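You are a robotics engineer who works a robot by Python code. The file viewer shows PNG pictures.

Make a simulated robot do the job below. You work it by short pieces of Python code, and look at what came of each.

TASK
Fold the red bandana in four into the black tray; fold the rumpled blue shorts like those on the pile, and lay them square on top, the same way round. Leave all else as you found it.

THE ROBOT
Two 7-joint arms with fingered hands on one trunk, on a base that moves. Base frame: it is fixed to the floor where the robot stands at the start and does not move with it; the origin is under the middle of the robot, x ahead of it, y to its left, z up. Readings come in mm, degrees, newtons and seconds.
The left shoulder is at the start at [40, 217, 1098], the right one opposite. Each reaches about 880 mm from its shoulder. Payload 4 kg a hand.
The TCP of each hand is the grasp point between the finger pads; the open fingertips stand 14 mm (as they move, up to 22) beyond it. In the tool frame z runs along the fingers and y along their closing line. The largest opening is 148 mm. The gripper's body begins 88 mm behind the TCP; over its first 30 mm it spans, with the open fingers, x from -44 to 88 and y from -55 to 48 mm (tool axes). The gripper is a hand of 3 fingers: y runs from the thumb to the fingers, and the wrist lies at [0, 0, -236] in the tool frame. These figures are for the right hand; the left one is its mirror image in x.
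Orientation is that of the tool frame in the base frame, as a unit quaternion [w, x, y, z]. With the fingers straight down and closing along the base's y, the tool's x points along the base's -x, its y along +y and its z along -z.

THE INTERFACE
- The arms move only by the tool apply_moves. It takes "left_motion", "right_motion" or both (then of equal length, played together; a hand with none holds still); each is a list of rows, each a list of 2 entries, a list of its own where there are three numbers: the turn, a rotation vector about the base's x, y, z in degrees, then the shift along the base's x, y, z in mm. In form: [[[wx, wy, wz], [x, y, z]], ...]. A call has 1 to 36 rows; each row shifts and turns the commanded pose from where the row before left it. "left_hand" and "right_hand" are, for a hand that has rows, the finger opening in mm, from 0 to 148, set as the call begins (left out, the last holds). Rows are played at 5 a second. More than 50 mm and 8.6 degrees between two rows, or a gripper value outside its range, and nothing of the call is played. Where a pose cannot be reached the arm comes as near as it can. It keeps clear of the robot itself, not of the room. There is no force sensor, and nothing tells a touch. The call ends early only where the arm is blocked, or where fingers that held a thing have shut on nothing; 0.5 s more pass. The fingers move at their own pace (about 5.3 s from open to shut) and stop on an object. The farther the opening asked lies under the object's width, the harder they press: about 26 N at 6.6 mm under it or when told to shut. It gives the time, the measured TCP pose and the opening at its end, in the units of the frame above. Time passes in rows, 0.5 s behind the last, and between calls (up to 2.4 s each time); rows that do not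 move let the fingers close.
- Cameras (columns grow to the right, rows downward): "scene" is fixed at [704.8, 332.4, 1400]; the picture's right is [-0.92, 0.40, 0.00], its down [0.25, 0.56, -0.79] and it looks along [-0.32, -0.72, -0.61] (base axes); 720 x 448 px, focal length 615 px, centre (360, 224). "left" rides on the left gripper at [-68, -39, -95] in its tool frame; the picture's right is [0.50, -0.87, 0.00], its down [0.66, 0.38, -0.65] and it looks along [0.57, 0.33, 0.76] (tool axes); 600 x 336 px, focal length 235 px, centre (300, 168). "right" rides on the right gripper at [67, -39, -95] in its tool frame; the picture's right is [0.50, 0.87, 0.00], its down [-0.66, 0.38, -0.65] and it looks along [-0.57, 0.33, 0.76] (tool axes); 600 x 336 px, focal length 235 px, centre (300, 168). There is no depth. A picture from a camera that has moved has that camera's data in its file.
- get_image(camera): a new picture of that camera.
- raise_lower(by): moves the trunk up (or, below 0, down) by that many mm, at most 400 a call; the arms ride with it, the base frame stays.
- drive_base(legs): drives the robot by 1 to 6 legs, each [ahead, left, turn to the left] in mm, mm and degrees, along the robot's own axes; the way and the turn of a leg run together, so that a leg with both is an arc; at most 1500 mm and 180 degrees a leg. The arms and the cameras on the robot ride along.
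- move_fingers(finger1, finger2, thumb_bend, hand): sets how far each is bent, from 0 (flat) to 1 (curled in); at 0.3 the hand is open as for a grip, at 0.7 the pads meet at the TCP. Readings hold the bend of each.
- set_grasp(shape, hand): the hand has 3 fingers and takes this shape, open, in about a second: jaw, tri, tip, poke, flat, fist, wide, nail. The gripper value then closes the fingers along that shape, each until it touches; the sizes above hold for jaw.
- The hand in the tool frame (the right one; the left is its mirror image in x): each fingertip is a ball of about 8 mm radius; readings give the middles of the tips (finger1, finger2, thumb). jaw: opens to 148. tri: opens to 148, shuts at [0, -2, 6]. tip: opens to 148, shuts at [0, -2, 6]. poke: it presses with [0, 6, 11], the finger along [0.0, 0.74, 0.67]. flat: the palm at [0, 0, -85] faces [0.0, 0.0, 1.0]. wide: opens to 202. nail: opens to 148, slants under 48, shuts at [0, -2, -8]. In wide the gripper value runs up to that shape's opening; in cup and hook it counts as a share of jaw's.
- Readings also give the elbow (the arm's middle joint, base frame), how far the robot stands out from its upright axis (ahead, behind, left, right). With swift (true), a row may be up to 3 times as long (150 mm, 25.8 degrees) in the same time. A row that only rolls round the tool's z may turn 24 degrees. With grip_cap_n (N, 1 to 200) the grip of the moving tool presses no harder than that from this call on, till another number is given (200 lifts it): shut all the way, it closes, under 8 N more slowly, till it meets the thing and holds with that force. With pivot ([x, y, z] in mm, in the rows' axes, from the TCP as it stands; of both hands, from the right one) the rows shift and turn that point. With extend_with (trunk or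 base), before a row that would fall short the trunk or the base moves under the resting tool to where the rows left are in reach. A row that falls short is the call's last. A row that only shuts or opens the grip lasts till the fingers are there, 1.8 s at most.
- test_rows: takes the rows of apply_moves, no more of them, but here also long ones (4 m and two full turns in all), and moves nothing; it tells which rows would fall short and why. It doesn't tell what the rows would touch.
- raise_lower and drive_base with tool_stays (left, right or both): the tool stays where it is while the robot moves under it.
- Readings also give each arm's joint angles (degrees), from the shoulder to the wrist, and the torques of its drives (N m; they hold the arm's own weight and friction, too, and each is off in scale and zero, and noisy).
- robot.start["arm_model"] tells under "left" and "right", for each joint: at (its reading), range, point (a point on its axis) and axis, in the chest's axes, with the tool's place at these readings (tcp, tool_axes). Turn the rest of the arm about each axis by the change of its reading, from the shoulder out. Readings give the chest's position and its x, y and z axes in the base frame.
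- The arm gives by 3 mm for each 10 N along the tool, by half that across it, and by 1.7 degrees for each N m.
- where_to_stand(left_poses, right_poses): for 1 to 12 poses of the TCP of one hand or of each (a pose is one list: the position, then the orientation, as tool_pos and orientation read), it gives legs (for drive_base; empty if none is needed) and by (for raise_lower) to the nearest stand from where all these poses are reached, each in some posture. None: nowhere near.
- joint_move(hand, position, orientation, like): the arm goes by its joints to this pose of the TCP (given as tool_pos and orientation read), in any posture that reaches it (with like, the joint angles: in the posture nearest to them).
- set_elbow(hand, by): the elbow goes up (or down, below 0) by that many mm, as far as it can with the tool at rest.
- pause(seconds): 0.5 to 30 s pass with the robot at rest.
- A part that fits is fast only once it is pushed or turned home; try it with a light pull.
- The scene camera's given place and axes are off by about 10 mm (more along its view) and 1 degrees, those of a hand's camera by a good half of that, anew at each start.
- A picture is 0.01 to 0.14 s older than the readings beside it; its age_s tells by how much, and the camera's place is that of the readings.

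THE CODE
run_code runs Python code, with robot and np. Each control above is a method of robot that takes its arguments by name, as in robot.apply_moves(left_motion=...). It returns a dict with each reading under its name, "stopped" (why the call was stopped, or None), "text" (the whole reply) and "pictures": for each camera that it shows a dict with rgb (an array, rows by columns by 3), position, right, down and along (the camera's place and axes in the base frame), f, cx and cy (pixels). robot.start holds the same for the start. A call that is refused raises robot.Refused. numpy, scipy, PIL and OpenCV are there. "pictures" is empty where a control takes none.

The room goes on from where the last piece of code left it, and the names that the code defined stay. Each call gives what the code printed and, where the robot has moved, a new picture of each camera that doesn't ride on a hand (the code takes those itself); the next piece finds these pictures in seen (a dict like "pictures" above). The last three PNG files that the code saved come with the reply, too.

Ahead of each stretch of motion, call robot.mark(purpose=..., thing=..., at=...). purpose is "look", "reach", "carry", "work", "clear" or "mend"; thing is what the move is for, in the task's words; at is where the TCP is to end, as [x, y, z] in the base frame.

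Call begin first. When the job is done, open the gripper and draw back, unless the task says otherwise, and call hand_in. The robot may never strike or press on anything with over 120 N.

Request:
begin()

```text
The code runs in /workdir/runs/start0.
time: 0.0
left_tool_pos: [515.5, -16.6, 1041.6]
left_orientation: [0.0, 0.0, 1.0, 0.001]
left_width: 147.8
left_shape: jaw
left_bend: [0.3, 0.3, 0.3]
left_fingertips: [[-71.1, 40.4, 6.3], [71.5, 40.9, 6.5], [0.0, -81.9, 6.2]]
left_joint angles: [116.1, 6.1, -98.5, 73.3, -100.9, 112.9, -61.3]
left_joint torques: [18.86, 1.01, 5.06, -3.13, -0.01, -0.01, 0.01]
left_elbow: [371.0, 226.0, 1255.0]
right_tool_pos: [376.0, -507.3, 978.6]
right_orientation: [0.0, 0.0, 1.0, 0.001]
right_width: 147.8
right_shape: jaw
right_bend: [0.3, 0.3, 0.3]
right_fingertips: [[71.6, 40.6, 6.1], [-71.5, 40.4, 6.2], [0.2, -81.2, 6.5]]
right_joint angles: [98.3, -1.7, 76.8, 102.3, 34.3, 126.5, -57.5]
right_joint torques: [13.5, -1.63, -8.45, -1.05, -0.17, 0.05, 0.04]
right_elbow: [401.0, -235.0, 1158.0]
trunk travel left (down, up): [-268.0, 237.0]
robot x, y, heading: [-0.0, -2.1, -0.1]
stands out: [610.0, 280.0, 290.0, 600.0]
chest position: [5.4, -1.3, 1097.6]
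chest axes: [[1.0, 0.0, -0.0049], [0.0, 1.0, 0.0012], [0.0049, -0.0012, 1.0]]
at 0 s; pictures: scene
```

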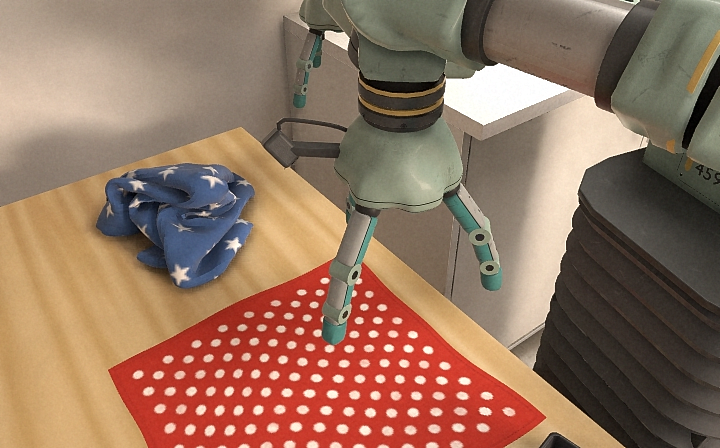

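```python
from PIL import Image
import json
print(robot.start.keys())
print(robot.start['arm_model'])
def grab(cam,name=None,s=2):
    r=robot.get_image(camera=cam)
    p=r['pictures'][cam]
    im=Image.fromarray(p['rgb'])
    im=im.resize((im.width*s,im.height*s),Image.LANCZOS)
    im.save((name or cam)+'.png')
    return p
P0={c:grab(c) for c in ['scene','left','right']}
for c in P0: print(c,{k:v for k,v in P0[c].items() if k!='rgb'})
```

```text
dict_keys(['stopped', 'text', 'time', 'left_tool_pos', 'left_orientation', 'left_width', 'left_shape', 'left_bend', 'left_fingertips', 'left_joint angles', 'left_joint torques', 'left_elbow', 'right_tool_pos', 'right_orientation', 'right_width', 'right_shape', 'right_bend', 'right_fingertips', 'right_joint angles', 'right_joint torques', 'right_elbow', 'trunk travel left (down, up)', 'robot x, y, heading', 'stands out', 'chest position', 'chest axes', 'pictures', 'arm_model'])
{'left': {'at': [116.07, 6.13, -98.53, 73.26, -100.9, 112.86, -61.27], 'range': [[-66.0, 170.0], [-23.0, 147.0], [-147.0, 147.0], [2.0, 144.0], [-164.0, 164.0], [-164.0, 164.0], [-172.0, 172.0]], 'point': [[34.6, 147.7, 0.8], [34.6, 217.9, 0.7], [132.3, 229.6, 49.1], [364.9, 227.5, 159.3], [425.6, 158.2, 176.8], [503.1, -13.9, 185.5], [503.6, -13.9, 130.5]], 'axis': [[0.0, -1.0, 0.0012], [-0.4439, 0.0011, 0.8961], [-0.891, -0.1074, -0.4412], [0.4247, 0.1464, -0.8934], [-0.4103, 0.9108, -0.0458], [0.4114, 0.7598, 0.5034], [-0.0095, 0.0009, 1.0]], 'slides': [False, False, False, False, False, False, False], 'tcp': [505.3, -14.1, -50.2], 'tool_axes': [[-1.0, 0.0, -0.0095], [0.0, 1.0, -0.0009], [0.0095, -0.0009, -1.0]]}, 'right': {'at': [98.27, -1.67, 76.79, 102.34, 34.32, 126.52, -57.46], 'range': [[-66.0, 170.0], [-23.0, 147.0], [-147.0, 147.0], [2.0, 144.0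], [-164.0, 164.0], [-164.0, 164.0], [-172.0, 172.0]], 'point': [[34.6, -145.1, 1.2], [34.6, -215.3, 1.3], [142.9, -212.0, 17.5], [395.5, -233.8, 62.5], [405.2, -324.2, 85.6], [364.2, -504.9, 122.3], [364.7, -504.9, 67.3]], 'axis': [[0.0, -1.0, 0.0012], [0.1486, -0.0012, -0.9889], [0.9885, 0.0294, 0.1485], [0.1513, -0.2296, -0.9614], [-0.217, -0.9566, 0.1943], [0.4705, -0.7302, -0.4954], [0.0096, -0.0004, -1.0]], 'slides': [False, False, False, False, False, False, False], 'tcp': [366.4, -505.0, -113.4], 'tool_axes': [[-1.0, 0.0, -0.0096], [0.0, 1.0, -0.0004], [0.0096, -0.0004, -1.0]]}}
scene {'position': array([ 704.8,  332.4, 1400. ]), 'right': array([-0.9165,  0.4001,  0.    ]), 'down': array([ 0.2451,  0.5613, -0.7905]), 'along': array([-0.3163, -0.7245, -0.6125]), 'f': 615.4, 'cx': 360.0, 'cy': 224.0, 'age_s': 0.05}
left {'position': array([ 583. ,  -56.3, 1136.4]), 'right': array([-4.995e-01, -8.663e-01,  6.000e-04]), 'down': array([-0.6544,  0.3777,  0.6551]), 'along': array([-0.5678,  0.3269, -0.7555]), 'f': 235.4, 'cx': 300.0, 'cy': 168.0, 'age_s': 0.036}
right {'position': array([ 309. , -545.9, 1073. ]), 'right': array([-0.5005,  0.8658,  0.0014]), 'down': array([0.6559, 0.378 , 0.6533]), 'along': array([ 0.5651,  0.3279, -0.757 ]), 'f': 235.4, 'cx': 300.0, 'cy': 168.0, 'age_s': 0.042}
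at 0 s; pictures: scene.png, left.png, right.png
```

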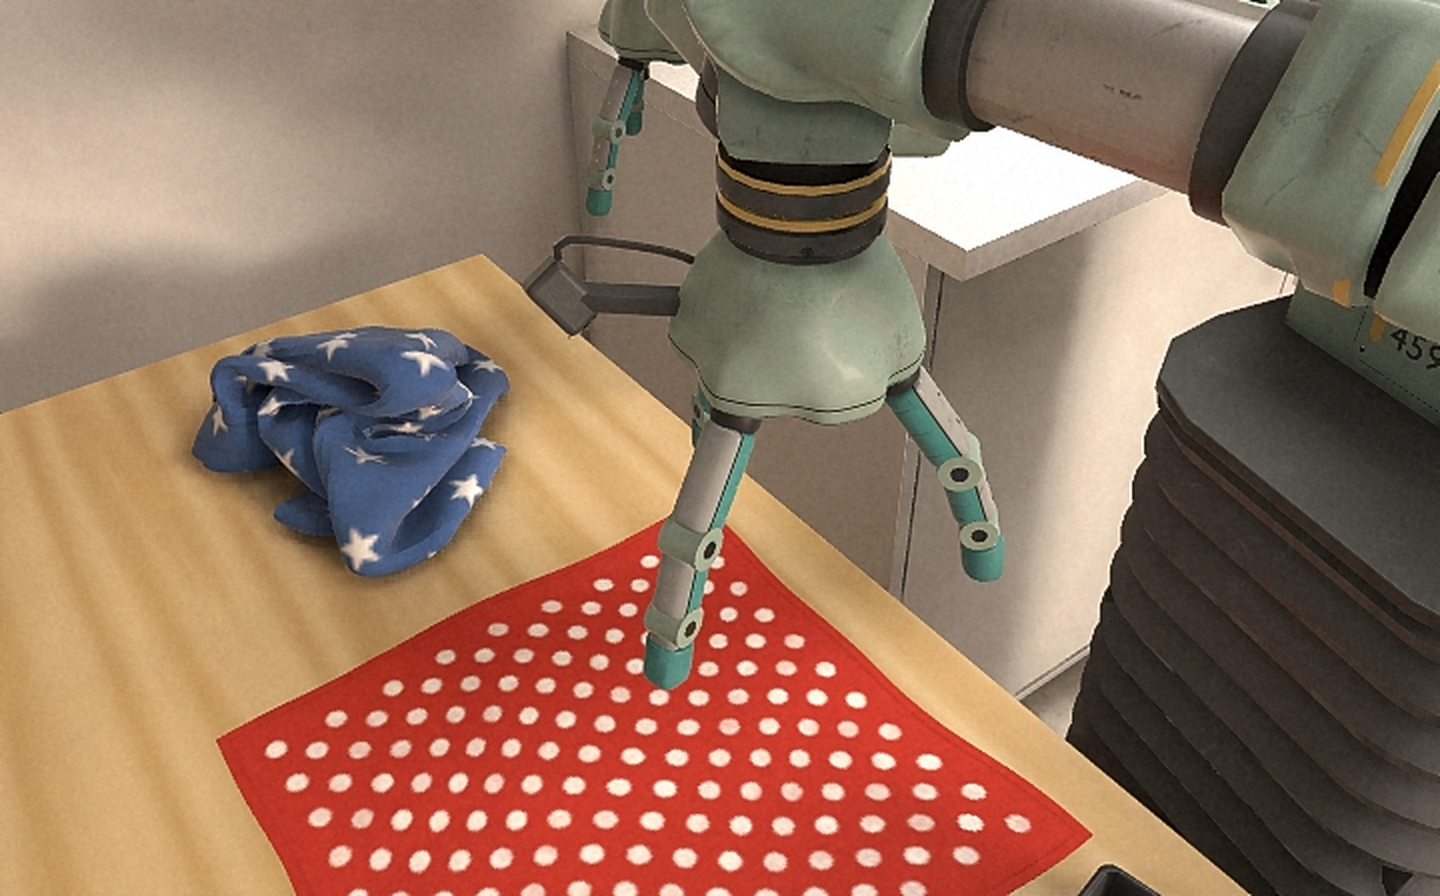

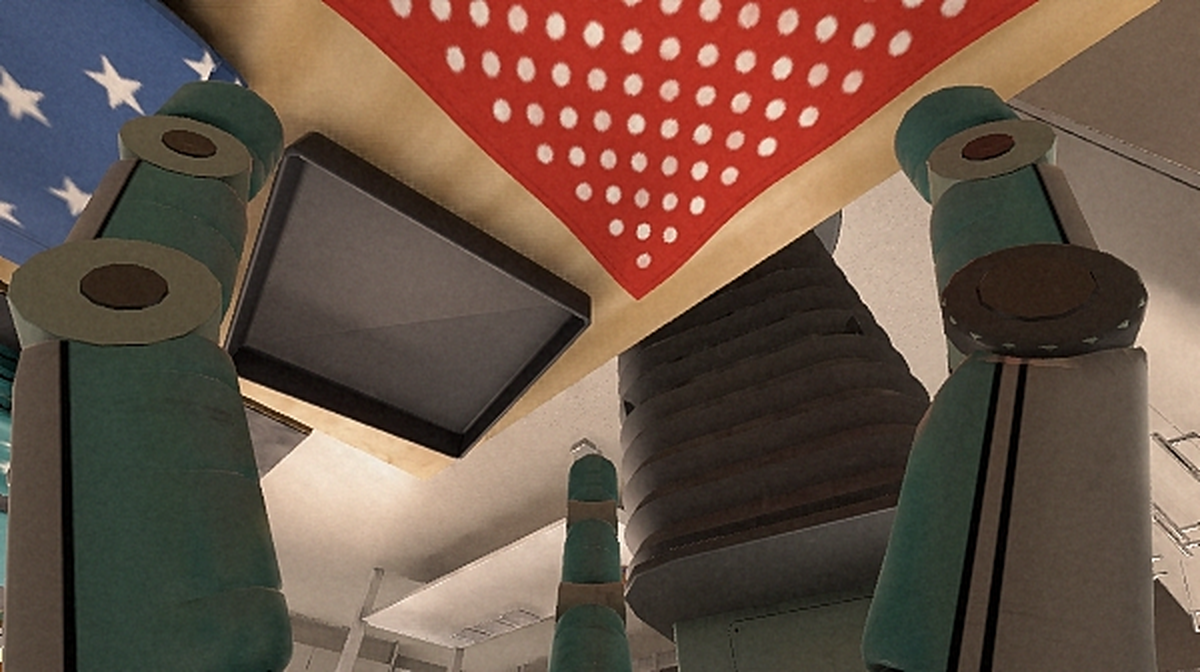

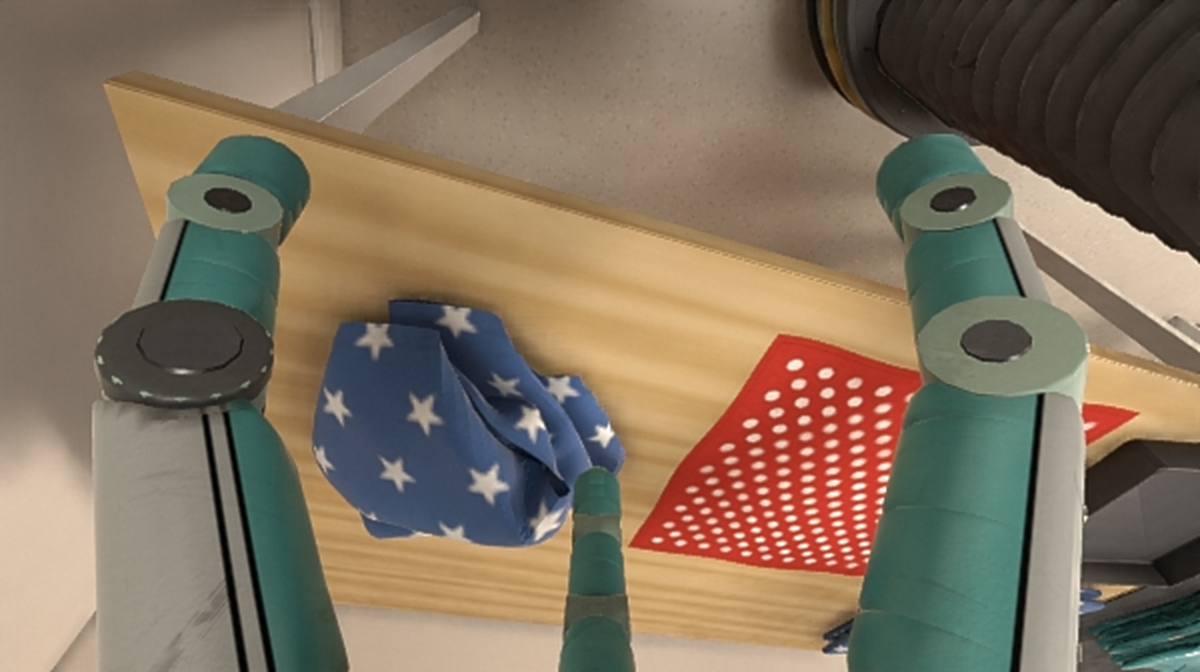

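```python
import cv2
from scipy.spatial.transform import Rotation as Rot
def ray(p,u,v):
    d=p['along']+p['right']*(u-p['cx'])/p['f']+p['down']*(v-p['cy'])/p['f']
    return np.array(p['position'],float),d/np.linalg.norm(d)
def onz(p,u,v,z):
    o,d=ray(p,u,v); return o+d*(z-o[2])/d[2]
def tri(obs):
    A=np.zeros((3,3));b=np.zeros(3);R=[]
    for p,u,v in obs:
        o,d=ray(p,u,v);M=np.eye(3)-np.outer(d,d);A+=M;b+=M@o;R.append((o,M))
    x=np.linalg.solve(A,b)
    return x.round(1),[round(float(np.linalg.norm(M@(x-o))),1) for o,M in R]
def proj(p,X):
    X=np.asarray(X,float)-p['position']
    z=X@p['along']
    return np.stack([p['cx']+p['f']*(X@p['right'])/z,p['cy']+p['f']*(X@p['down'])/z],-1),z
print(tri([(P0['scene'],546,417),(P0['left'],319.5,149.5),(P0['right'],569,206)]))
print(tri([(P0['scene'],108.5,370),(P0['right'],314.5,273)]))
print(tri([(P0['scene'],242,127),(P0['right'],53,42)]))
def topdown(p,z,xr=(150,1100),yr=(-900,800),s=0.8,grid=100):
    # picture: up = +x, left = +y
    W=int((yr[1]-yr[0])*s);H=int((xr[1]-xr[0])*s)
    cc,rr=np.meshgrid(np.arange(W),np.arange(H))
    X=np.stack([xr[1]-rr/s,yr[1]-cc/s,np.full(cc.shape,z)],-1)
    uv,d=proj(p,X)
    uv[d<=1]=-100
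    im=cv2.remap(p['rgb'],uv[...,0].astype(np.float32),uv[...,1].astype(np.float32),cv2.INTER_CUBIC)
    if grid:
        ov=im.copy()
        for x in range(int(np.ceil(xr[0]/grid))*grid,int(xr[1])+1,grid):
            r=int((xr[1]-x)*s);cv2.line(ov,(0,r),(W,r),(0,255,0),1)
        for y in range(int(np.ceil(yr[0]/grid))*grid,int(yr[1])+1,grid):
            c=int((yr[1]-y)*s);cv2.line(ov,(c,0),(c,H),(0,255,0),1)
        im=cv2.addWeighted(ov,0.35,im,0.65,0)
        for x in range(int(np.ceil(xr[0]/grid))*grid,int(xr[1])+1,grid):
            r=int((xr[1]-x)*s);cv2.putText(im,str(x),(2,r-2),0,0.42,(255,255,0),1,cv2.LINE_AA)
        for y in range(int(np.ceil(yr[0]/grid))*grid,int(yr[1])+1,grid):
            c=int((yr[1]-y)*s);cv2.putText(im,str(y),(c+2,12),0,0.42,(255,255,0),1,cv2.LINE_AA)
    return im
def save(im,n): Image.fromarray(im).save(n+'.png')
```

```text
(array([349.2,  36.2, 800.5]), [3.7, 2.1, 2.4])
(array([ 790.1, -227.9,  804. ]), [2.0, 2.0])
(array([ 487.5, -734.7,  811.1]), [3.8, 3.8])
at 0 s; pictures: none, as the robot has not moved
```

```python
for c in P0: save(topdown(P0[c],802,xr=(100,1300),yr=(-1000,800),s=0.75),'td_'+c)
```

```text
at 0 s; pictures: td_scene.png, td_left.png, td_right.png
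```

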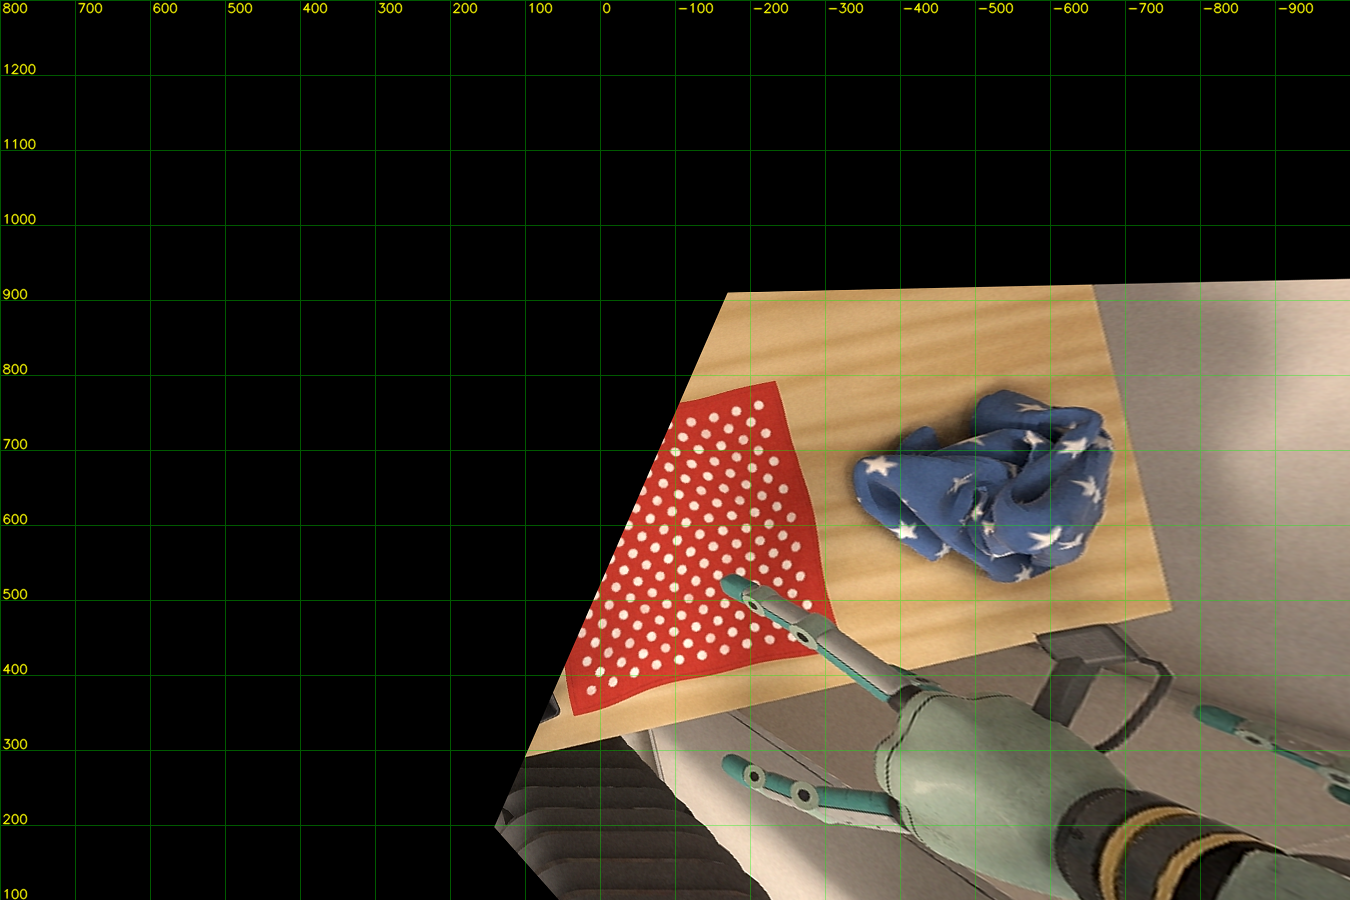

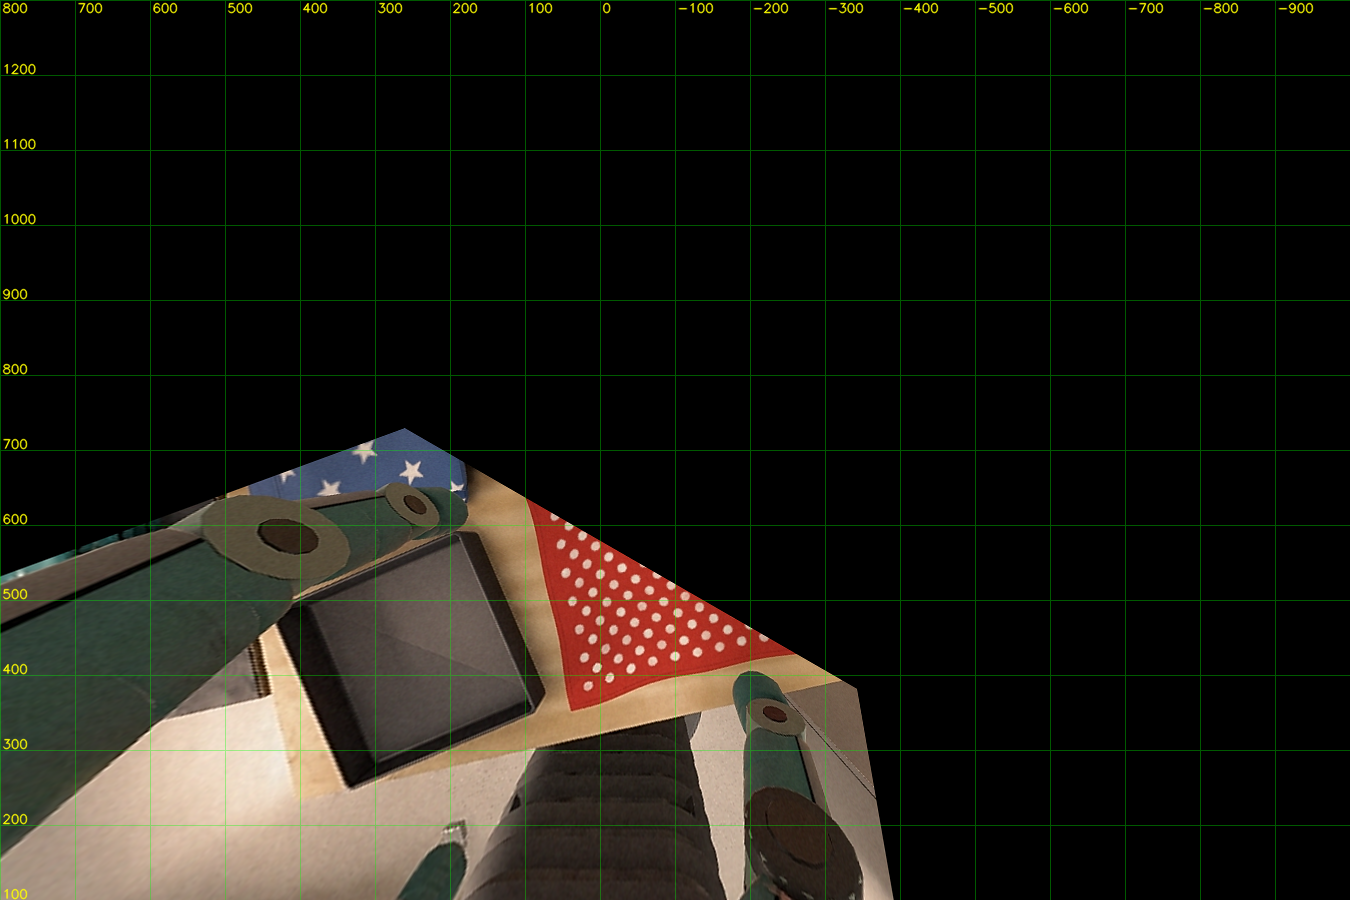

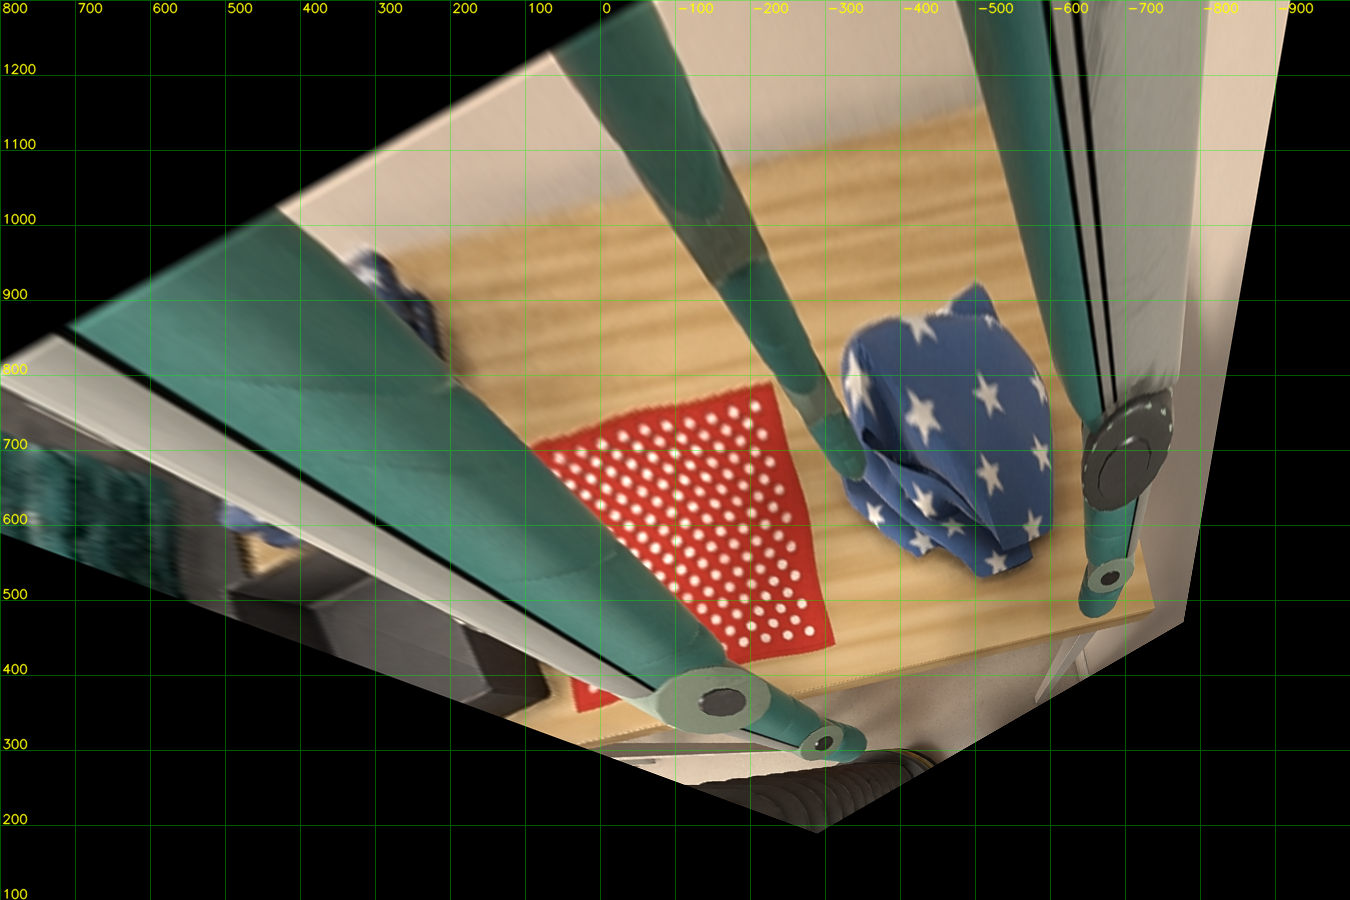

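```python
def Rdown(yaw,tilt=0,tdir=0):
    # fingers down; yaw about base z (0: tool y = +y); tilt: fingertips lean toward azimuth tdir
    R0=Rot.from_quat([0,1,0,0])
    ax=np.array([np.sin(np.radians(tdir)),-np.cos(np.radians(tdir)),0])
    return Rot.from_rotvec(ax*np.radians(tilt))*Rot.from_euler('z',yaw,degrees=True)*R0
def q(R):
    x,y,z,w=R.as_quat(); return [float(w),float(x),float(y),float(z)]
def fromq(qq): return Rot.from_quat([qq[1],qq[2],qq[3],qq[0]])
print(Rdown(0,20,0).apply([0,0,1]))
def crop(p,box,s,name):
    im=Image.fromarray(p['rgb']).crop(box); im=im.resize((im.width*s,im.height*s),Image.BICUBIC); im.save(name+'.png')
for c,pts in {'scene':[(546,417),(108.5,370),(242,127)],'left':[(319.5,149.5)],'right':[(389.5,167.5),(314.5,273),(569,206)]}.items():
    for u,v in pts: print(c,(u,v),onz(P0[c],u,v,802).round(0))
r=robot.where_to_stand(left_poses=[[680,85,815]+q(Rdown(13)),[375,15,815]+q(Rdown(13))],right_poses=[[760,-205,815]+q(Rdown(13)),[455,-280,815]+q(Rdown(13))])
print(r['text'])
# side views of the column: draw the projection of test circles
for c in ['scene','left','right']:
    p=P0[c]; im=cv2.resize(p['rgb'],None,fx=2,fy=2,interpolation=cv2.INTER_CUBIC)
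    for z,rad,col in [(802,150,(0,255,0)),(900,150,(255,255,0)),(250,285,(0,255,255))]:
        a=np.linspace(-np.pi,np.pi,100); X=np.stack([rad*np.cos(a),rad*np.sin(a),np.full(100,z)],-1)
        uv,d=proj(p,X)
        for (u,v),dd in zip(uv,d):
            if dd>0: cv2.circle(im,(int(u*2),int(v*2)),2,col,-1)
    save(im,'col_'+c)
```

```text
[ 0.34202014  0.         -0.93969262]
scene (546, 417) [346.  35. 802.]
scene (108.5, 370) [ 792. -232.  802.]
scene (242, 127) [ 485. -758.  802.]
left (319.5, 149.5) [352.  37. 802.]
right (389.5, 167.5) [ 443. -311.  802.]
right (314.5, 273) [ 790. -226.  802.]
right (569, 206) [350.  29. 802.]
legs: [[150.0, -75.0, 0.0]]
by: -200.0
at 0 s; pictures: scene, col_scene.png, col_left.png, col_right.png
```

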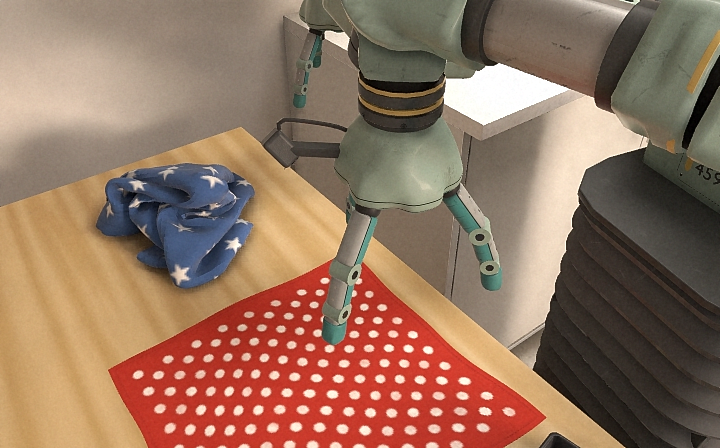

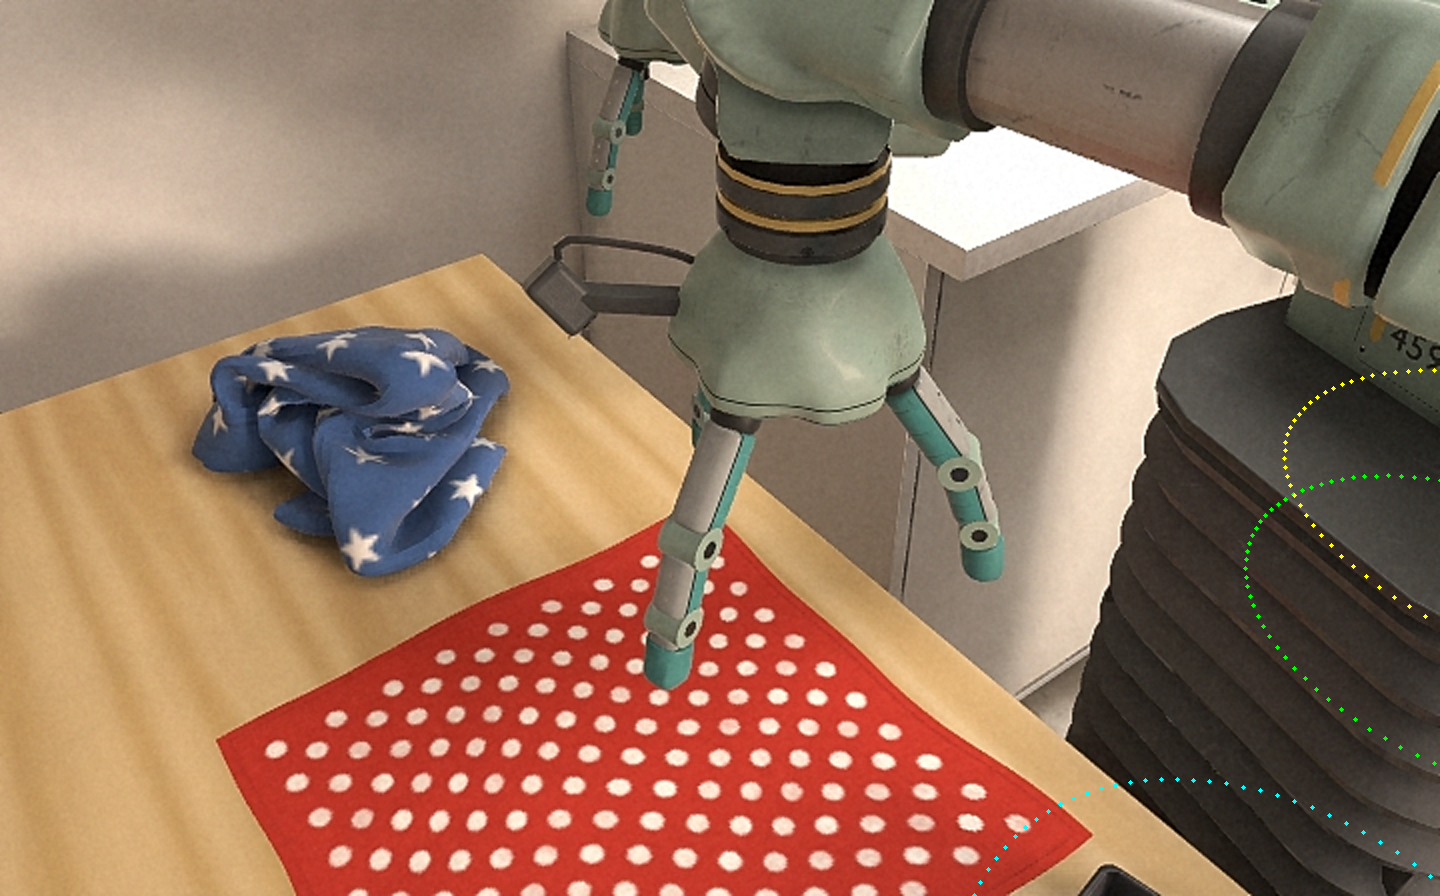

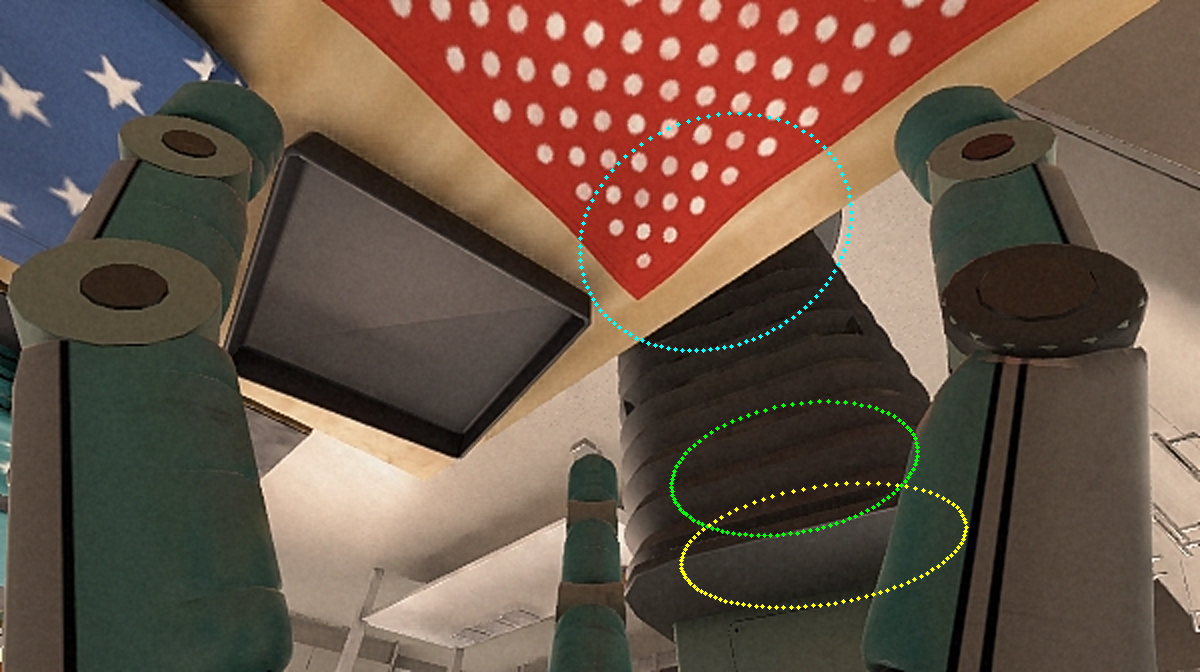

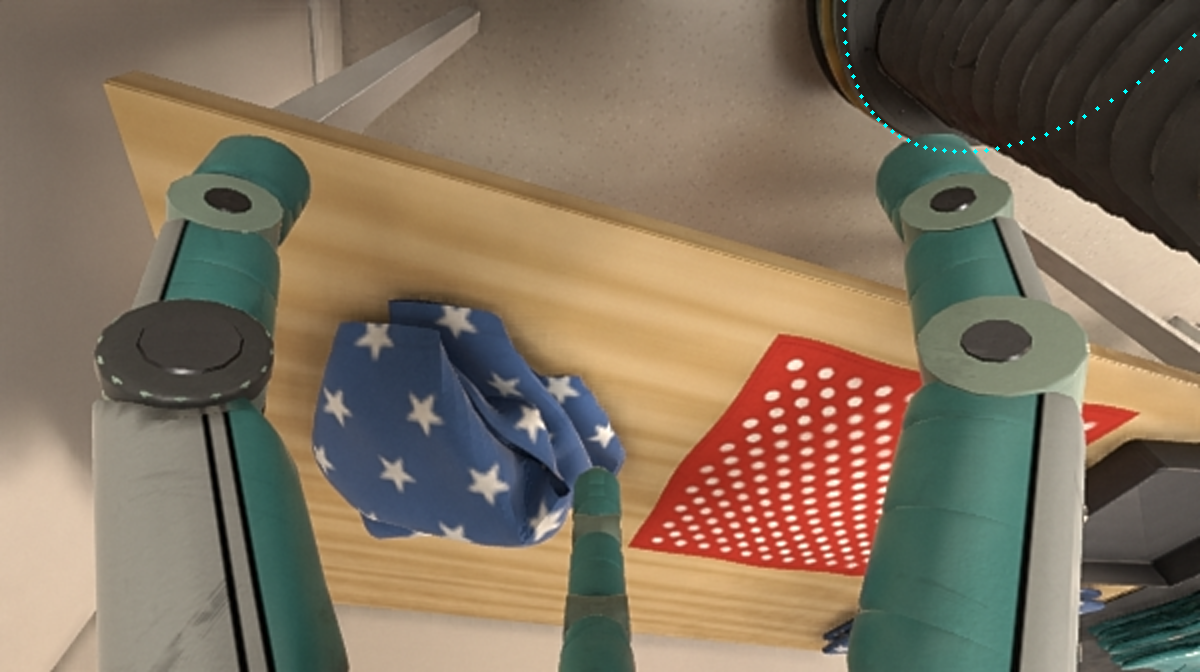

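```python
def xz(p,u,v):
    o,d=ray(p,u,v);return o[[0,2]],d[[0,2]]
for a,b in [((1230,482),(680,565)),((1420,608),(880,512))]:
    o1,d1=xz(P0['scene'],a[0]/2,a[1]/2);o2,d2=xz(P0['left'],b[0]/2,b[1]/2)
    t=np.linalg.solve(np.stack([d1,-d2],1),o2-o1);print(o1+t[0]*d1)
print(onz(P0['scene'],1157/2,385/2,880),onz(P0['scene'],1170/2,340/2,880),onz(P0['left'],625/2,590/2,880))
AM=robot.start['arm_model']
def fk(h,qa):
    m=AM[h];R=np.eye(3);t=np.zeros(3);pts=[]
    for i in range(7):
        ax=np.array(m['axis'][i]);ax=ax/np.linalg.norm(ax);p=np.array(m['point'][i])
        pts.append(R@p+t)
        Ri=Rot.from_rotvec(ax*np.radians(qa[i]-m['at'][i])).as_matrix()
        t=R@(p-Ri@p)+t;R=R@Ri
    return R@np.array(m['tcp'])+t,R@np.array(m['tool_axes']).T,np.array(pts)
for h in ['left','right']:
    p,R,pts=fk(h,AM[h]['at']);print(p,R.round(2));print(pts)
    print(fk(h,[0,0,0,0,0,0,0]))
```

```text
[260.95361409 991.54149292]
[219.65472551 969.30244622]
[ 110.06387634 -223.17638764  880.        ] [  60.56862396 -268.34226878  880.        ] [-21.19220926 252.79966266 880.        ]
[505.3 -14.1 -50.2] [[-1.    0.    0.01]
 [ 0.    1.   -0.  ]
 [-0.01 -0.   -1.  ]]
[[ 34.6 147.7   0.8]
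 [ 34.6 217.9   0.7]
 [132.3 229.6  49.1]
 [364.9 227.5 159.3]
 [425.6 158.2 176.8]
 [503.1 -13.9 185.5]
 [503.6 -13.9 130.5]]
(array([  38.88860306,  216.76049832, -878.03855037]), array([[ 1.76401238e-04,  9.99988287e-01,  4.92033619e-03],
       [ 1.00004442e+00, -1.62073642e-04, -1.17320581e-03],
       [-1.17235160e-03,  4.92030764e-03, -1.00003274e+00]]), array([[  34.6       ,  147.7       ,    0.8       ],
       [  34.58584347,  217.90002722,    0.722686  ],
       [  35.14133262,  217.7002353 , -108.93310051],
       [  66.44977105,  217.3800029 , -364.41478114],
       [  36.83617646,  217.2781342 , -453.3881178 ],
       [  37.72273178,  217.0529655 , -642.33126618],
       [  38.03686566,  216.95584085, -697.33255605]]))
[ 366.4 -505.  -113.4] [[-1.    0.    0.01]
 [ 0.    1.   -0.  ]
 [-0.01 -0.   -1.  ]]
[[  34.6 -145.1    1.2]
 [  34.6 -215.3    1.3]
 [ 142.9 -212.    17.5]
 [ 395.5 -233.8   62.5]
 [ 405.2 -324.2   85.6]
 [ 364.2 -504.9  122.3]
 [ 364.7 -504.9   67.3]]
(array([  38.86017529, -216.08236504, -877.46067422]), array([[-1.04073715e-04,  9.99988435e-01,  4.82498441e-03],
       [ 1.00004547e+00,  1.13204952e-04, -1.09751284e-03],
       [-1.09802766e-03,  4.82464073e-03, -1.00003392e+00]]), array([[  34.6       , -145.1       ,    1.2       ],
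       [  34.6155961 , -215.30002163,    1.28197314],
       [  35.07365963, -215.3436263 , -108.27170447],
       [  66.45180108, -215.57915335, -363.8540919 ],
       [  36.83289331, -215.6915017 , -452.86289866],
       [  37.76242603, -215.8920024 , -641.75301425],
       [  38.01602559, -215.91876017, -696.75469578]]))
at 0 s; pictures: none, as the robot has not moved
```

```python
for c,pts in {'scene':[(1150,450),(1110,600),(1072,730)],'left':[(620,380),(622,480),(626,590),(830,255),(880,320),(925,395)],'right':[(900,105),(1000,160),(1100,212),(1190,255)]}.items():
    for u,v in pts:
        o,d=ray(P0[c],u/2,v/2);dd=d[:2]/np.linalg.norm(d[:2]);n=np.array([-dd[1],dd[0]]);s=n@o[:2]
        if s<0:n,s=-n,-s
        print(c,round(np.degrees(np.arctan2(n[1],n[0]))),round(s))
```

```text
scene -47 232
scene -47 231
scene -47 233
left 63 211
left 63 214
left 63 214
left -77 186
left -77 190
left -77 183
right 6 248
right 7 245
right 7 241
right 7 236
at 0 s; pictures: none, as the robot has not moved
```

```python
def grabavg(cam,n=4):
    ps=[robot.get_image(camera=cam)['pictures'][cam] for i in range(n)]
    p=dict(ps[-1]);p['rgb']=np.mean([x['rgb'] for x in ps],0).round().astype(np.uint8);return p
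P0={c:grabavg(c) for c in P0}
crop(P0['scene'],(80,140,280,300),6,'a')
crop(P0['right'],(140,130,330,290),6,'b')
crop(P0['left'],(90,40,330,250),5,'c')
```

```text
at 0 s; pictures: a.png, b.png, c.png
```

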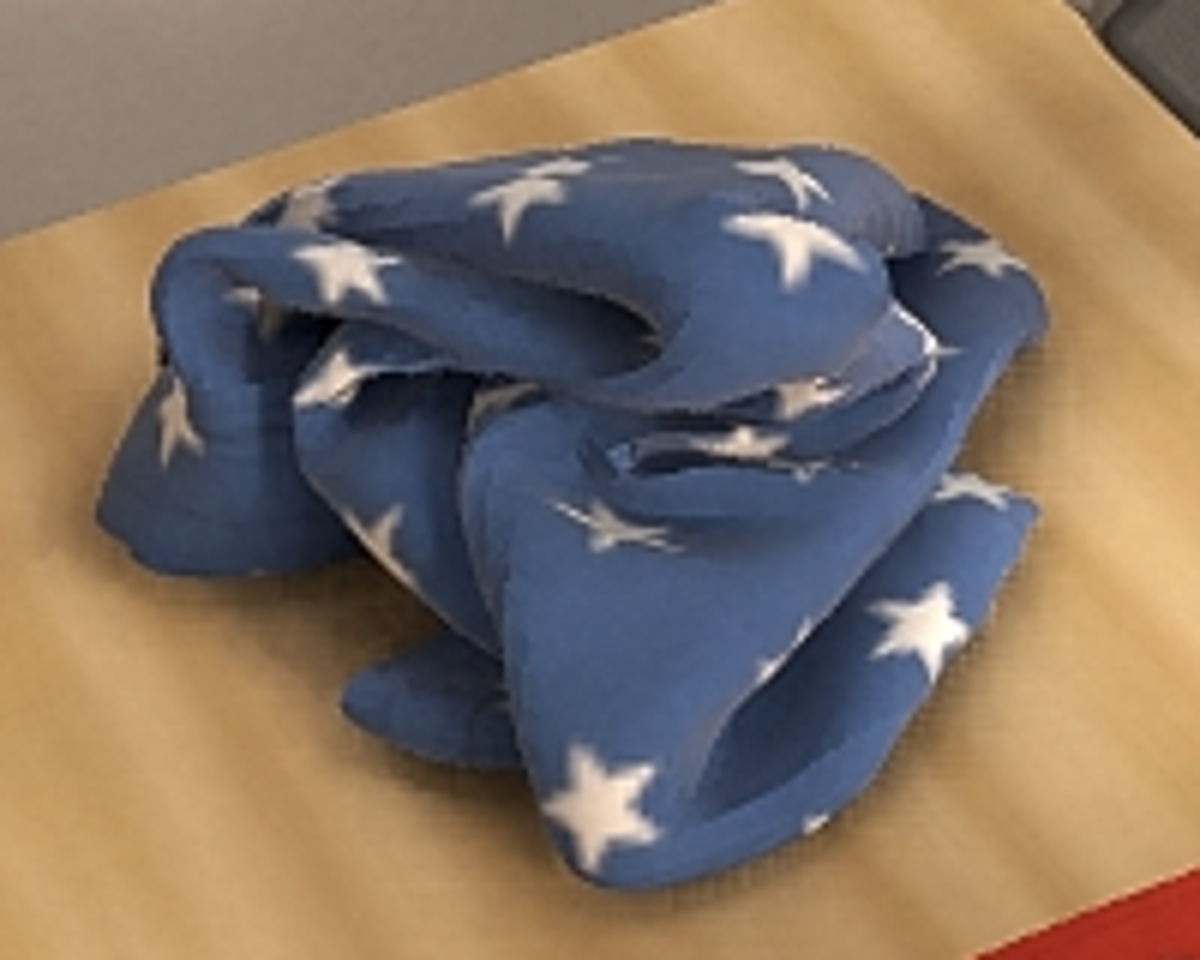

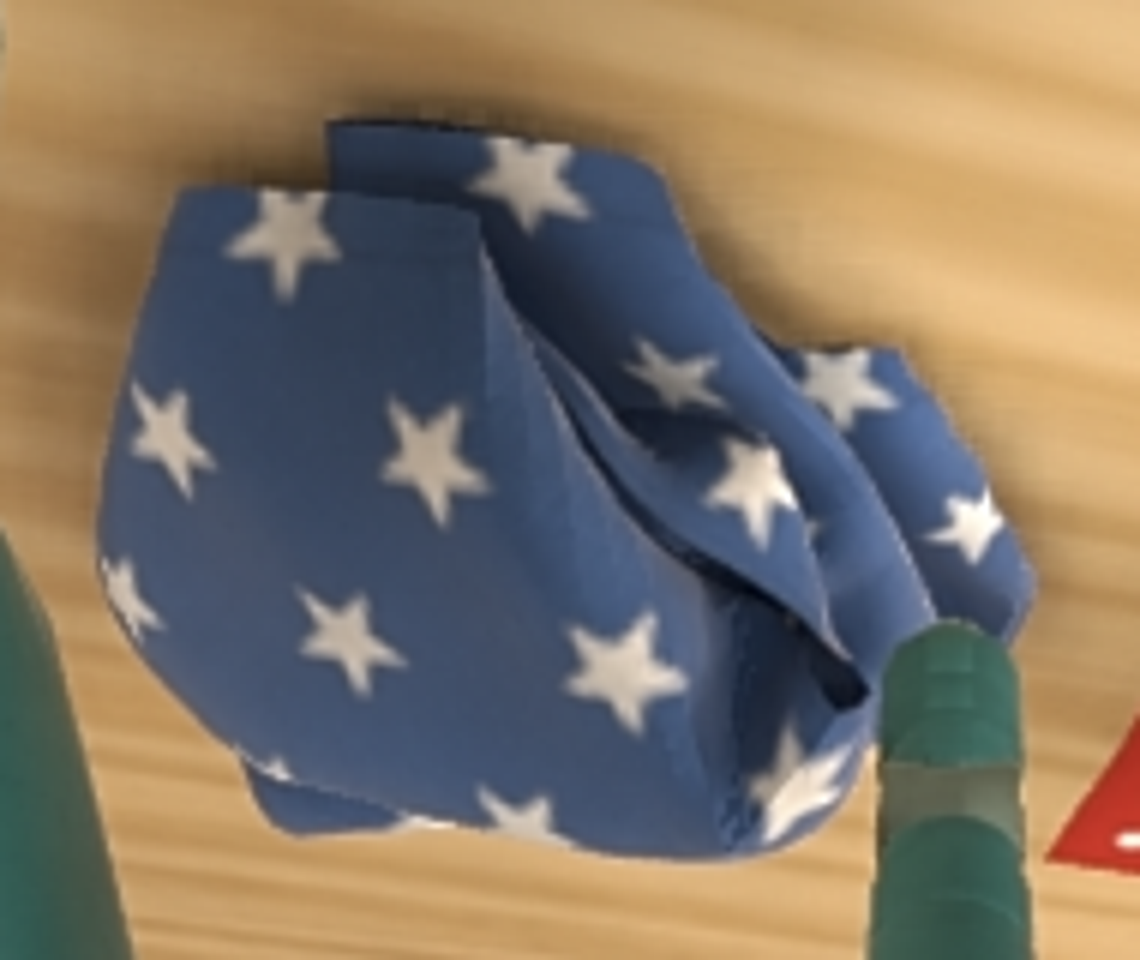

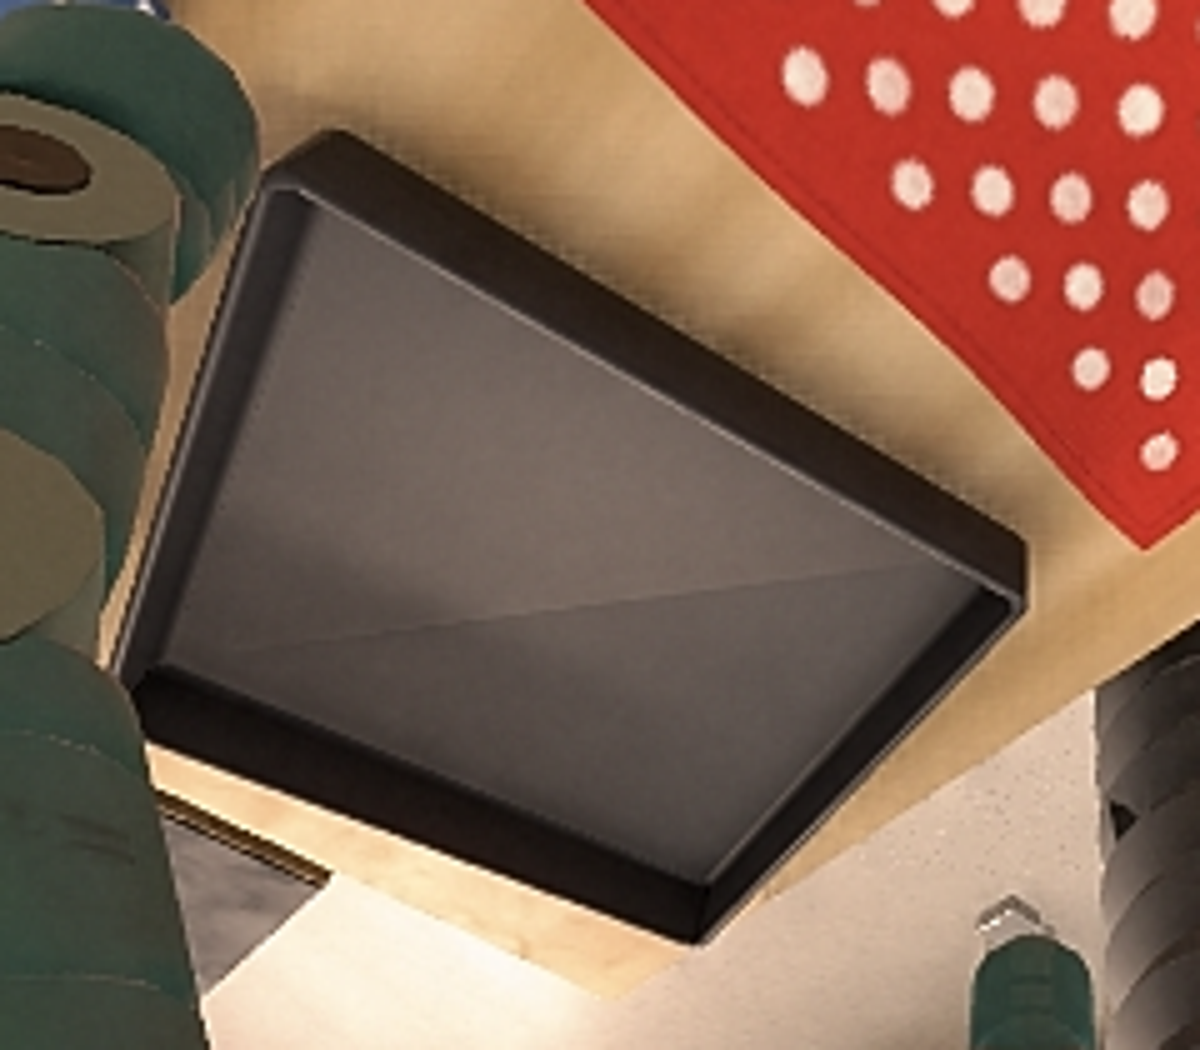

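```python
from scipy.interpolate import PchipInterpolator
from scipy.spatial.transform import Slerp
ST=robot.start
CMD={h:[np.array(ST[h+'_tool_pos'],float),fromq(ST[h+'_orientation'])] for h in ['left','right']}
def sync(r=None):
    r=r or ST
    for h in CMD: CMD[h]=[np.array(r[h+'_tool_pos'],float),fromq(r[h+'_orientation'])]
def show(r):
    print('t',r['time'],'stopped',r['stopped'],'base',r['robot x, y, heading'],'chest',r['chest position'])
    for h in ['left','right']:
        print(h,r[h+'_tool_pos'],'err',(np.array(r[h+'_tool_pos'])-CMD[h][0]).round(1),'rot',np.degrees((fromq(r[h+'_orientation'])*CMD[h][1].inv()).as_rotvec()).round(1),'w',r[h+'_width'],r[h+'_bend'],'tips',r[h+'_fingertips'])
        print('   q',r[h+'_joint angles'],'tau',r[h+'_joint torques'],'elb',r[h+'_elbow'])
def path(h,wps,n,ease=True,start=None):
    # wps: list of (t in 0..1, pos, Rot or None); returns n poses
    p0,R0=start or CMD[h]
    ts=[0]+[w[0] for w in wps];ps=[p0]+[np.array(w[1],float) for w in wps]
    rt=[0];Rs=[R0]
    for w in wps:
        if len(w)>2 and w[2] is not None: rt.append(w[0]);Rs.append(w[2])
    if rt[-1]<1: rt.append(1);Rs.append(Rs[-1])
    f=PchipInterpolator(ts,np.array(ps),axis=0);sl=Slerp(rt,Rot.concatenate(Rs))
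    s=np.arange(1,n+1)/n
    if ease: s=0.45*s+0.55*(s*s*(3-2*s))
    s=np.clip(s,0,1)
    return [(f(x),sl(x)) for x in s]
def rows(h,poses):
    p,R=CMD[h];out=[]
    for p2,R2 in poses:
        out.append([[round(float(a),3) for a in np.degrees((R2*R.inv()).as_rotvec())],[round(float(a),2) for a in p2-p]]);p,R=p2,R2
    return out
def play(L=None,R=None,lw=None,rw=None,test=False,quiet=False,**kw):
    global ST
    a={}
    if L is not None:a['left_motion']=rows('left',L)
    if R is not None:a['right_motion']=rows('right',R)
    if test:
        for k in a: print(k,len(a[k]),'max step',max(np.linalg.norm(x[1]) for x in a[k]).round(1),max(np.linalg.norm(x[0]) for x in a[k]).round(1))
        r=robot.test_rows(**a);print(r['text']);return r
    if lw is not None:a['left_hand']=lw
    if rw is not None:a['right_hand']=rw
    r=robot.apply_moves(**a,**kw);ST=r
    if L is not None:CMD['left']=[np.array(L[-1][0]),L[-1][1]]
    if R is not None:CMD['right']=[np.array(R[-1][0]),R[-1][1]]
    if not quiet or r['stopped']: show(r)
    if r['stopped']: print(r['text'])
    return r
def ztip(w): return 6.2+np.sqrt(89.6**2-(w/2-37)**2)-81.6+8
def dirs(a): a=np.radians(a);return np.array([np.cos(a),np.sin(a),0]),np.array([-np.sin(a),np.cos(a),0])
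Z=np.array([0,0,1.])
bu,bv=dirs(14)
mL=np.array([526,75,0.]);mR=np.array([617,-270,0.])
gL=mL-bv*36-bu*9; gR=mR+bv*36-bu*9
RB=Rdown(104)
L=path('left',[(0.6,gL+Z*930,None),(1,gL+Z*850,RB)],18)
R=path('right',[(0.6,gR+[-45,-35,950],None),(1,gR+Z*850,RB)],18)
print(gL,gR)
r=play(L,R,test=True)
```

```text
[525.97652671  37.89205679   0.        ] [ 599.55815022 -237.24665091    0.        ]
left_motion 18 max step 14.1 7.3
right_motion 18 max step 35.0 7.3
every row is in reach
left fingertips at the last pose, as now bent (base frame): [[468.0, 98.0, 845.0], [502.0, -40.0, 845.0], [604.0, 59.0, 845.0]]
right fingertips at the last pose, as now bent (base frame): [[576.0, -315.0, 846.0], [542.0, -177.0, 846.0], [678.0, -216.0, 846.0]]
at 0 s; pictures: scene
```

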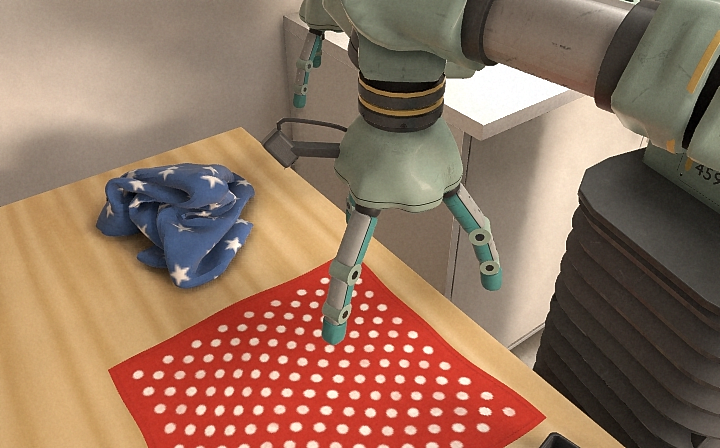

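```python
gL=mL-bv*39-bu*9; gR=mR+bv*39-bu*9
L=path('left',[(0.6,gL+Z*930,None),(1,gL+Z*850,RB)],18)
R=path('right',[(0.6,gR+[-45,-35,950],None),(1,gR+Z*850,RB)],18)
robot.mark(purpose='reach',thing='red bandana',at=[float(x) for x in L[-1][0]])
play(L[:10],R[:10],lw=60,rw=60)
P1={c:grabavg(c,2) for c in P0}
play(L[10:],R[10:],lw=60,rw=60)
P2={c:grabavg(c,2) for c in P0}
def sheet(ps,name,s=1.0):
    ims=[cv2.resize(p['rgb'],None,fx=s,fy=s,interpolation=cv2.INTER_CUBIC) for p in ps]
    rowsi=[np.hstack(ims[i:i+2]) if i+1<len(ims) else np.hstack([ims[i],ims[i]*0]) for i in range(0,len(ims),2)]
    save(np.vstack(rowsi),name)
sheet([P1['left'],P1['right'],P2['left'],P2['right']],'a',1.3)
```

```text
t 4.4 stopped None base [-0.0, -2.1, -0.1] chest [5.6, -0.0, 1097.3]
left [525.3, 35.9, 936.2] err [-1.4  1.1  0.5] rot [-0.1  0.2 -0.1] w 59.5 [0.54, 0.54, 0.54] tips [[-32.6, 18.7, 6.2], [32.1, 18.4, 5.8], [0.0, -36.7, 5.6]]
   q [103.7, 15.2, -97.3, 84.7, -110.2, 106.2, 3.9] tau [20.07, 0.01, 6.16, -1.72, -0.02, 0.04, 0.05] elb [391.0, 283.0, 1180.0]
right [548.2, -273.2, 953.6] err [-0.7  0.6  1.2] rot [-0.2 -0.2 -0. ] w 60.0 [0.54, 0.54, 0.53] tips [[32.0, 19.0, 5.9], [-32.3, 19.1, 5.7], [0.1, -37.2, 6.3]]
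   q [127.1, -19.4, 137.9, 86.5, 27.8, 76.2, -33.3] tau [15.22, 0.75, -6.51, -3.24, -0.22, 0.03, 0.02] elb [334.0, -114.0, 1292.0]
t 6.6 stopped None base [-0.0, -2.1, -0.1] chest [6.1, 0.2, 1097.6]
left [525.5, 36.4, 851.1] err [-1.2  1.4  1.1] rot [ 0.2  0.  -0.2] w 59.5 [0.54, 0.54, 0.54] tips [[-32.6, 18.7, 6.2], [32.1, 18.4, 5.8], [0.0, -36.7, 5.6]]
   q [92.4, 15.8, -95.3, 86.6, -120.0, 103.3, 52.2] tau [19.86, -0.42, 5.84, -0.7, -0.14, 0.05, 0.06] elb [399.0, 287.0, 1111.0]
right [597.9, -233.3, 851.6] err [-0.9  1.   1.6] rot [-0.1  0.1 -0.1] w 60.0 [0.54, 0.54, 0.53] tips [[32.0, 19.0, 5.9], [-32.3, 19.1, 5.7], [0.1, -37.2, 6.3]]
   q [113.8, -18.6, 142.7, 74.0, 31.4, 68.7, -65.8] tau [16.32, -0.04, -6.19, -3.33, -0.1, 0.0, 0.01] elb [372.0, -118.0, 1219.0]
at 7 s; pictures: scene, a.png
```

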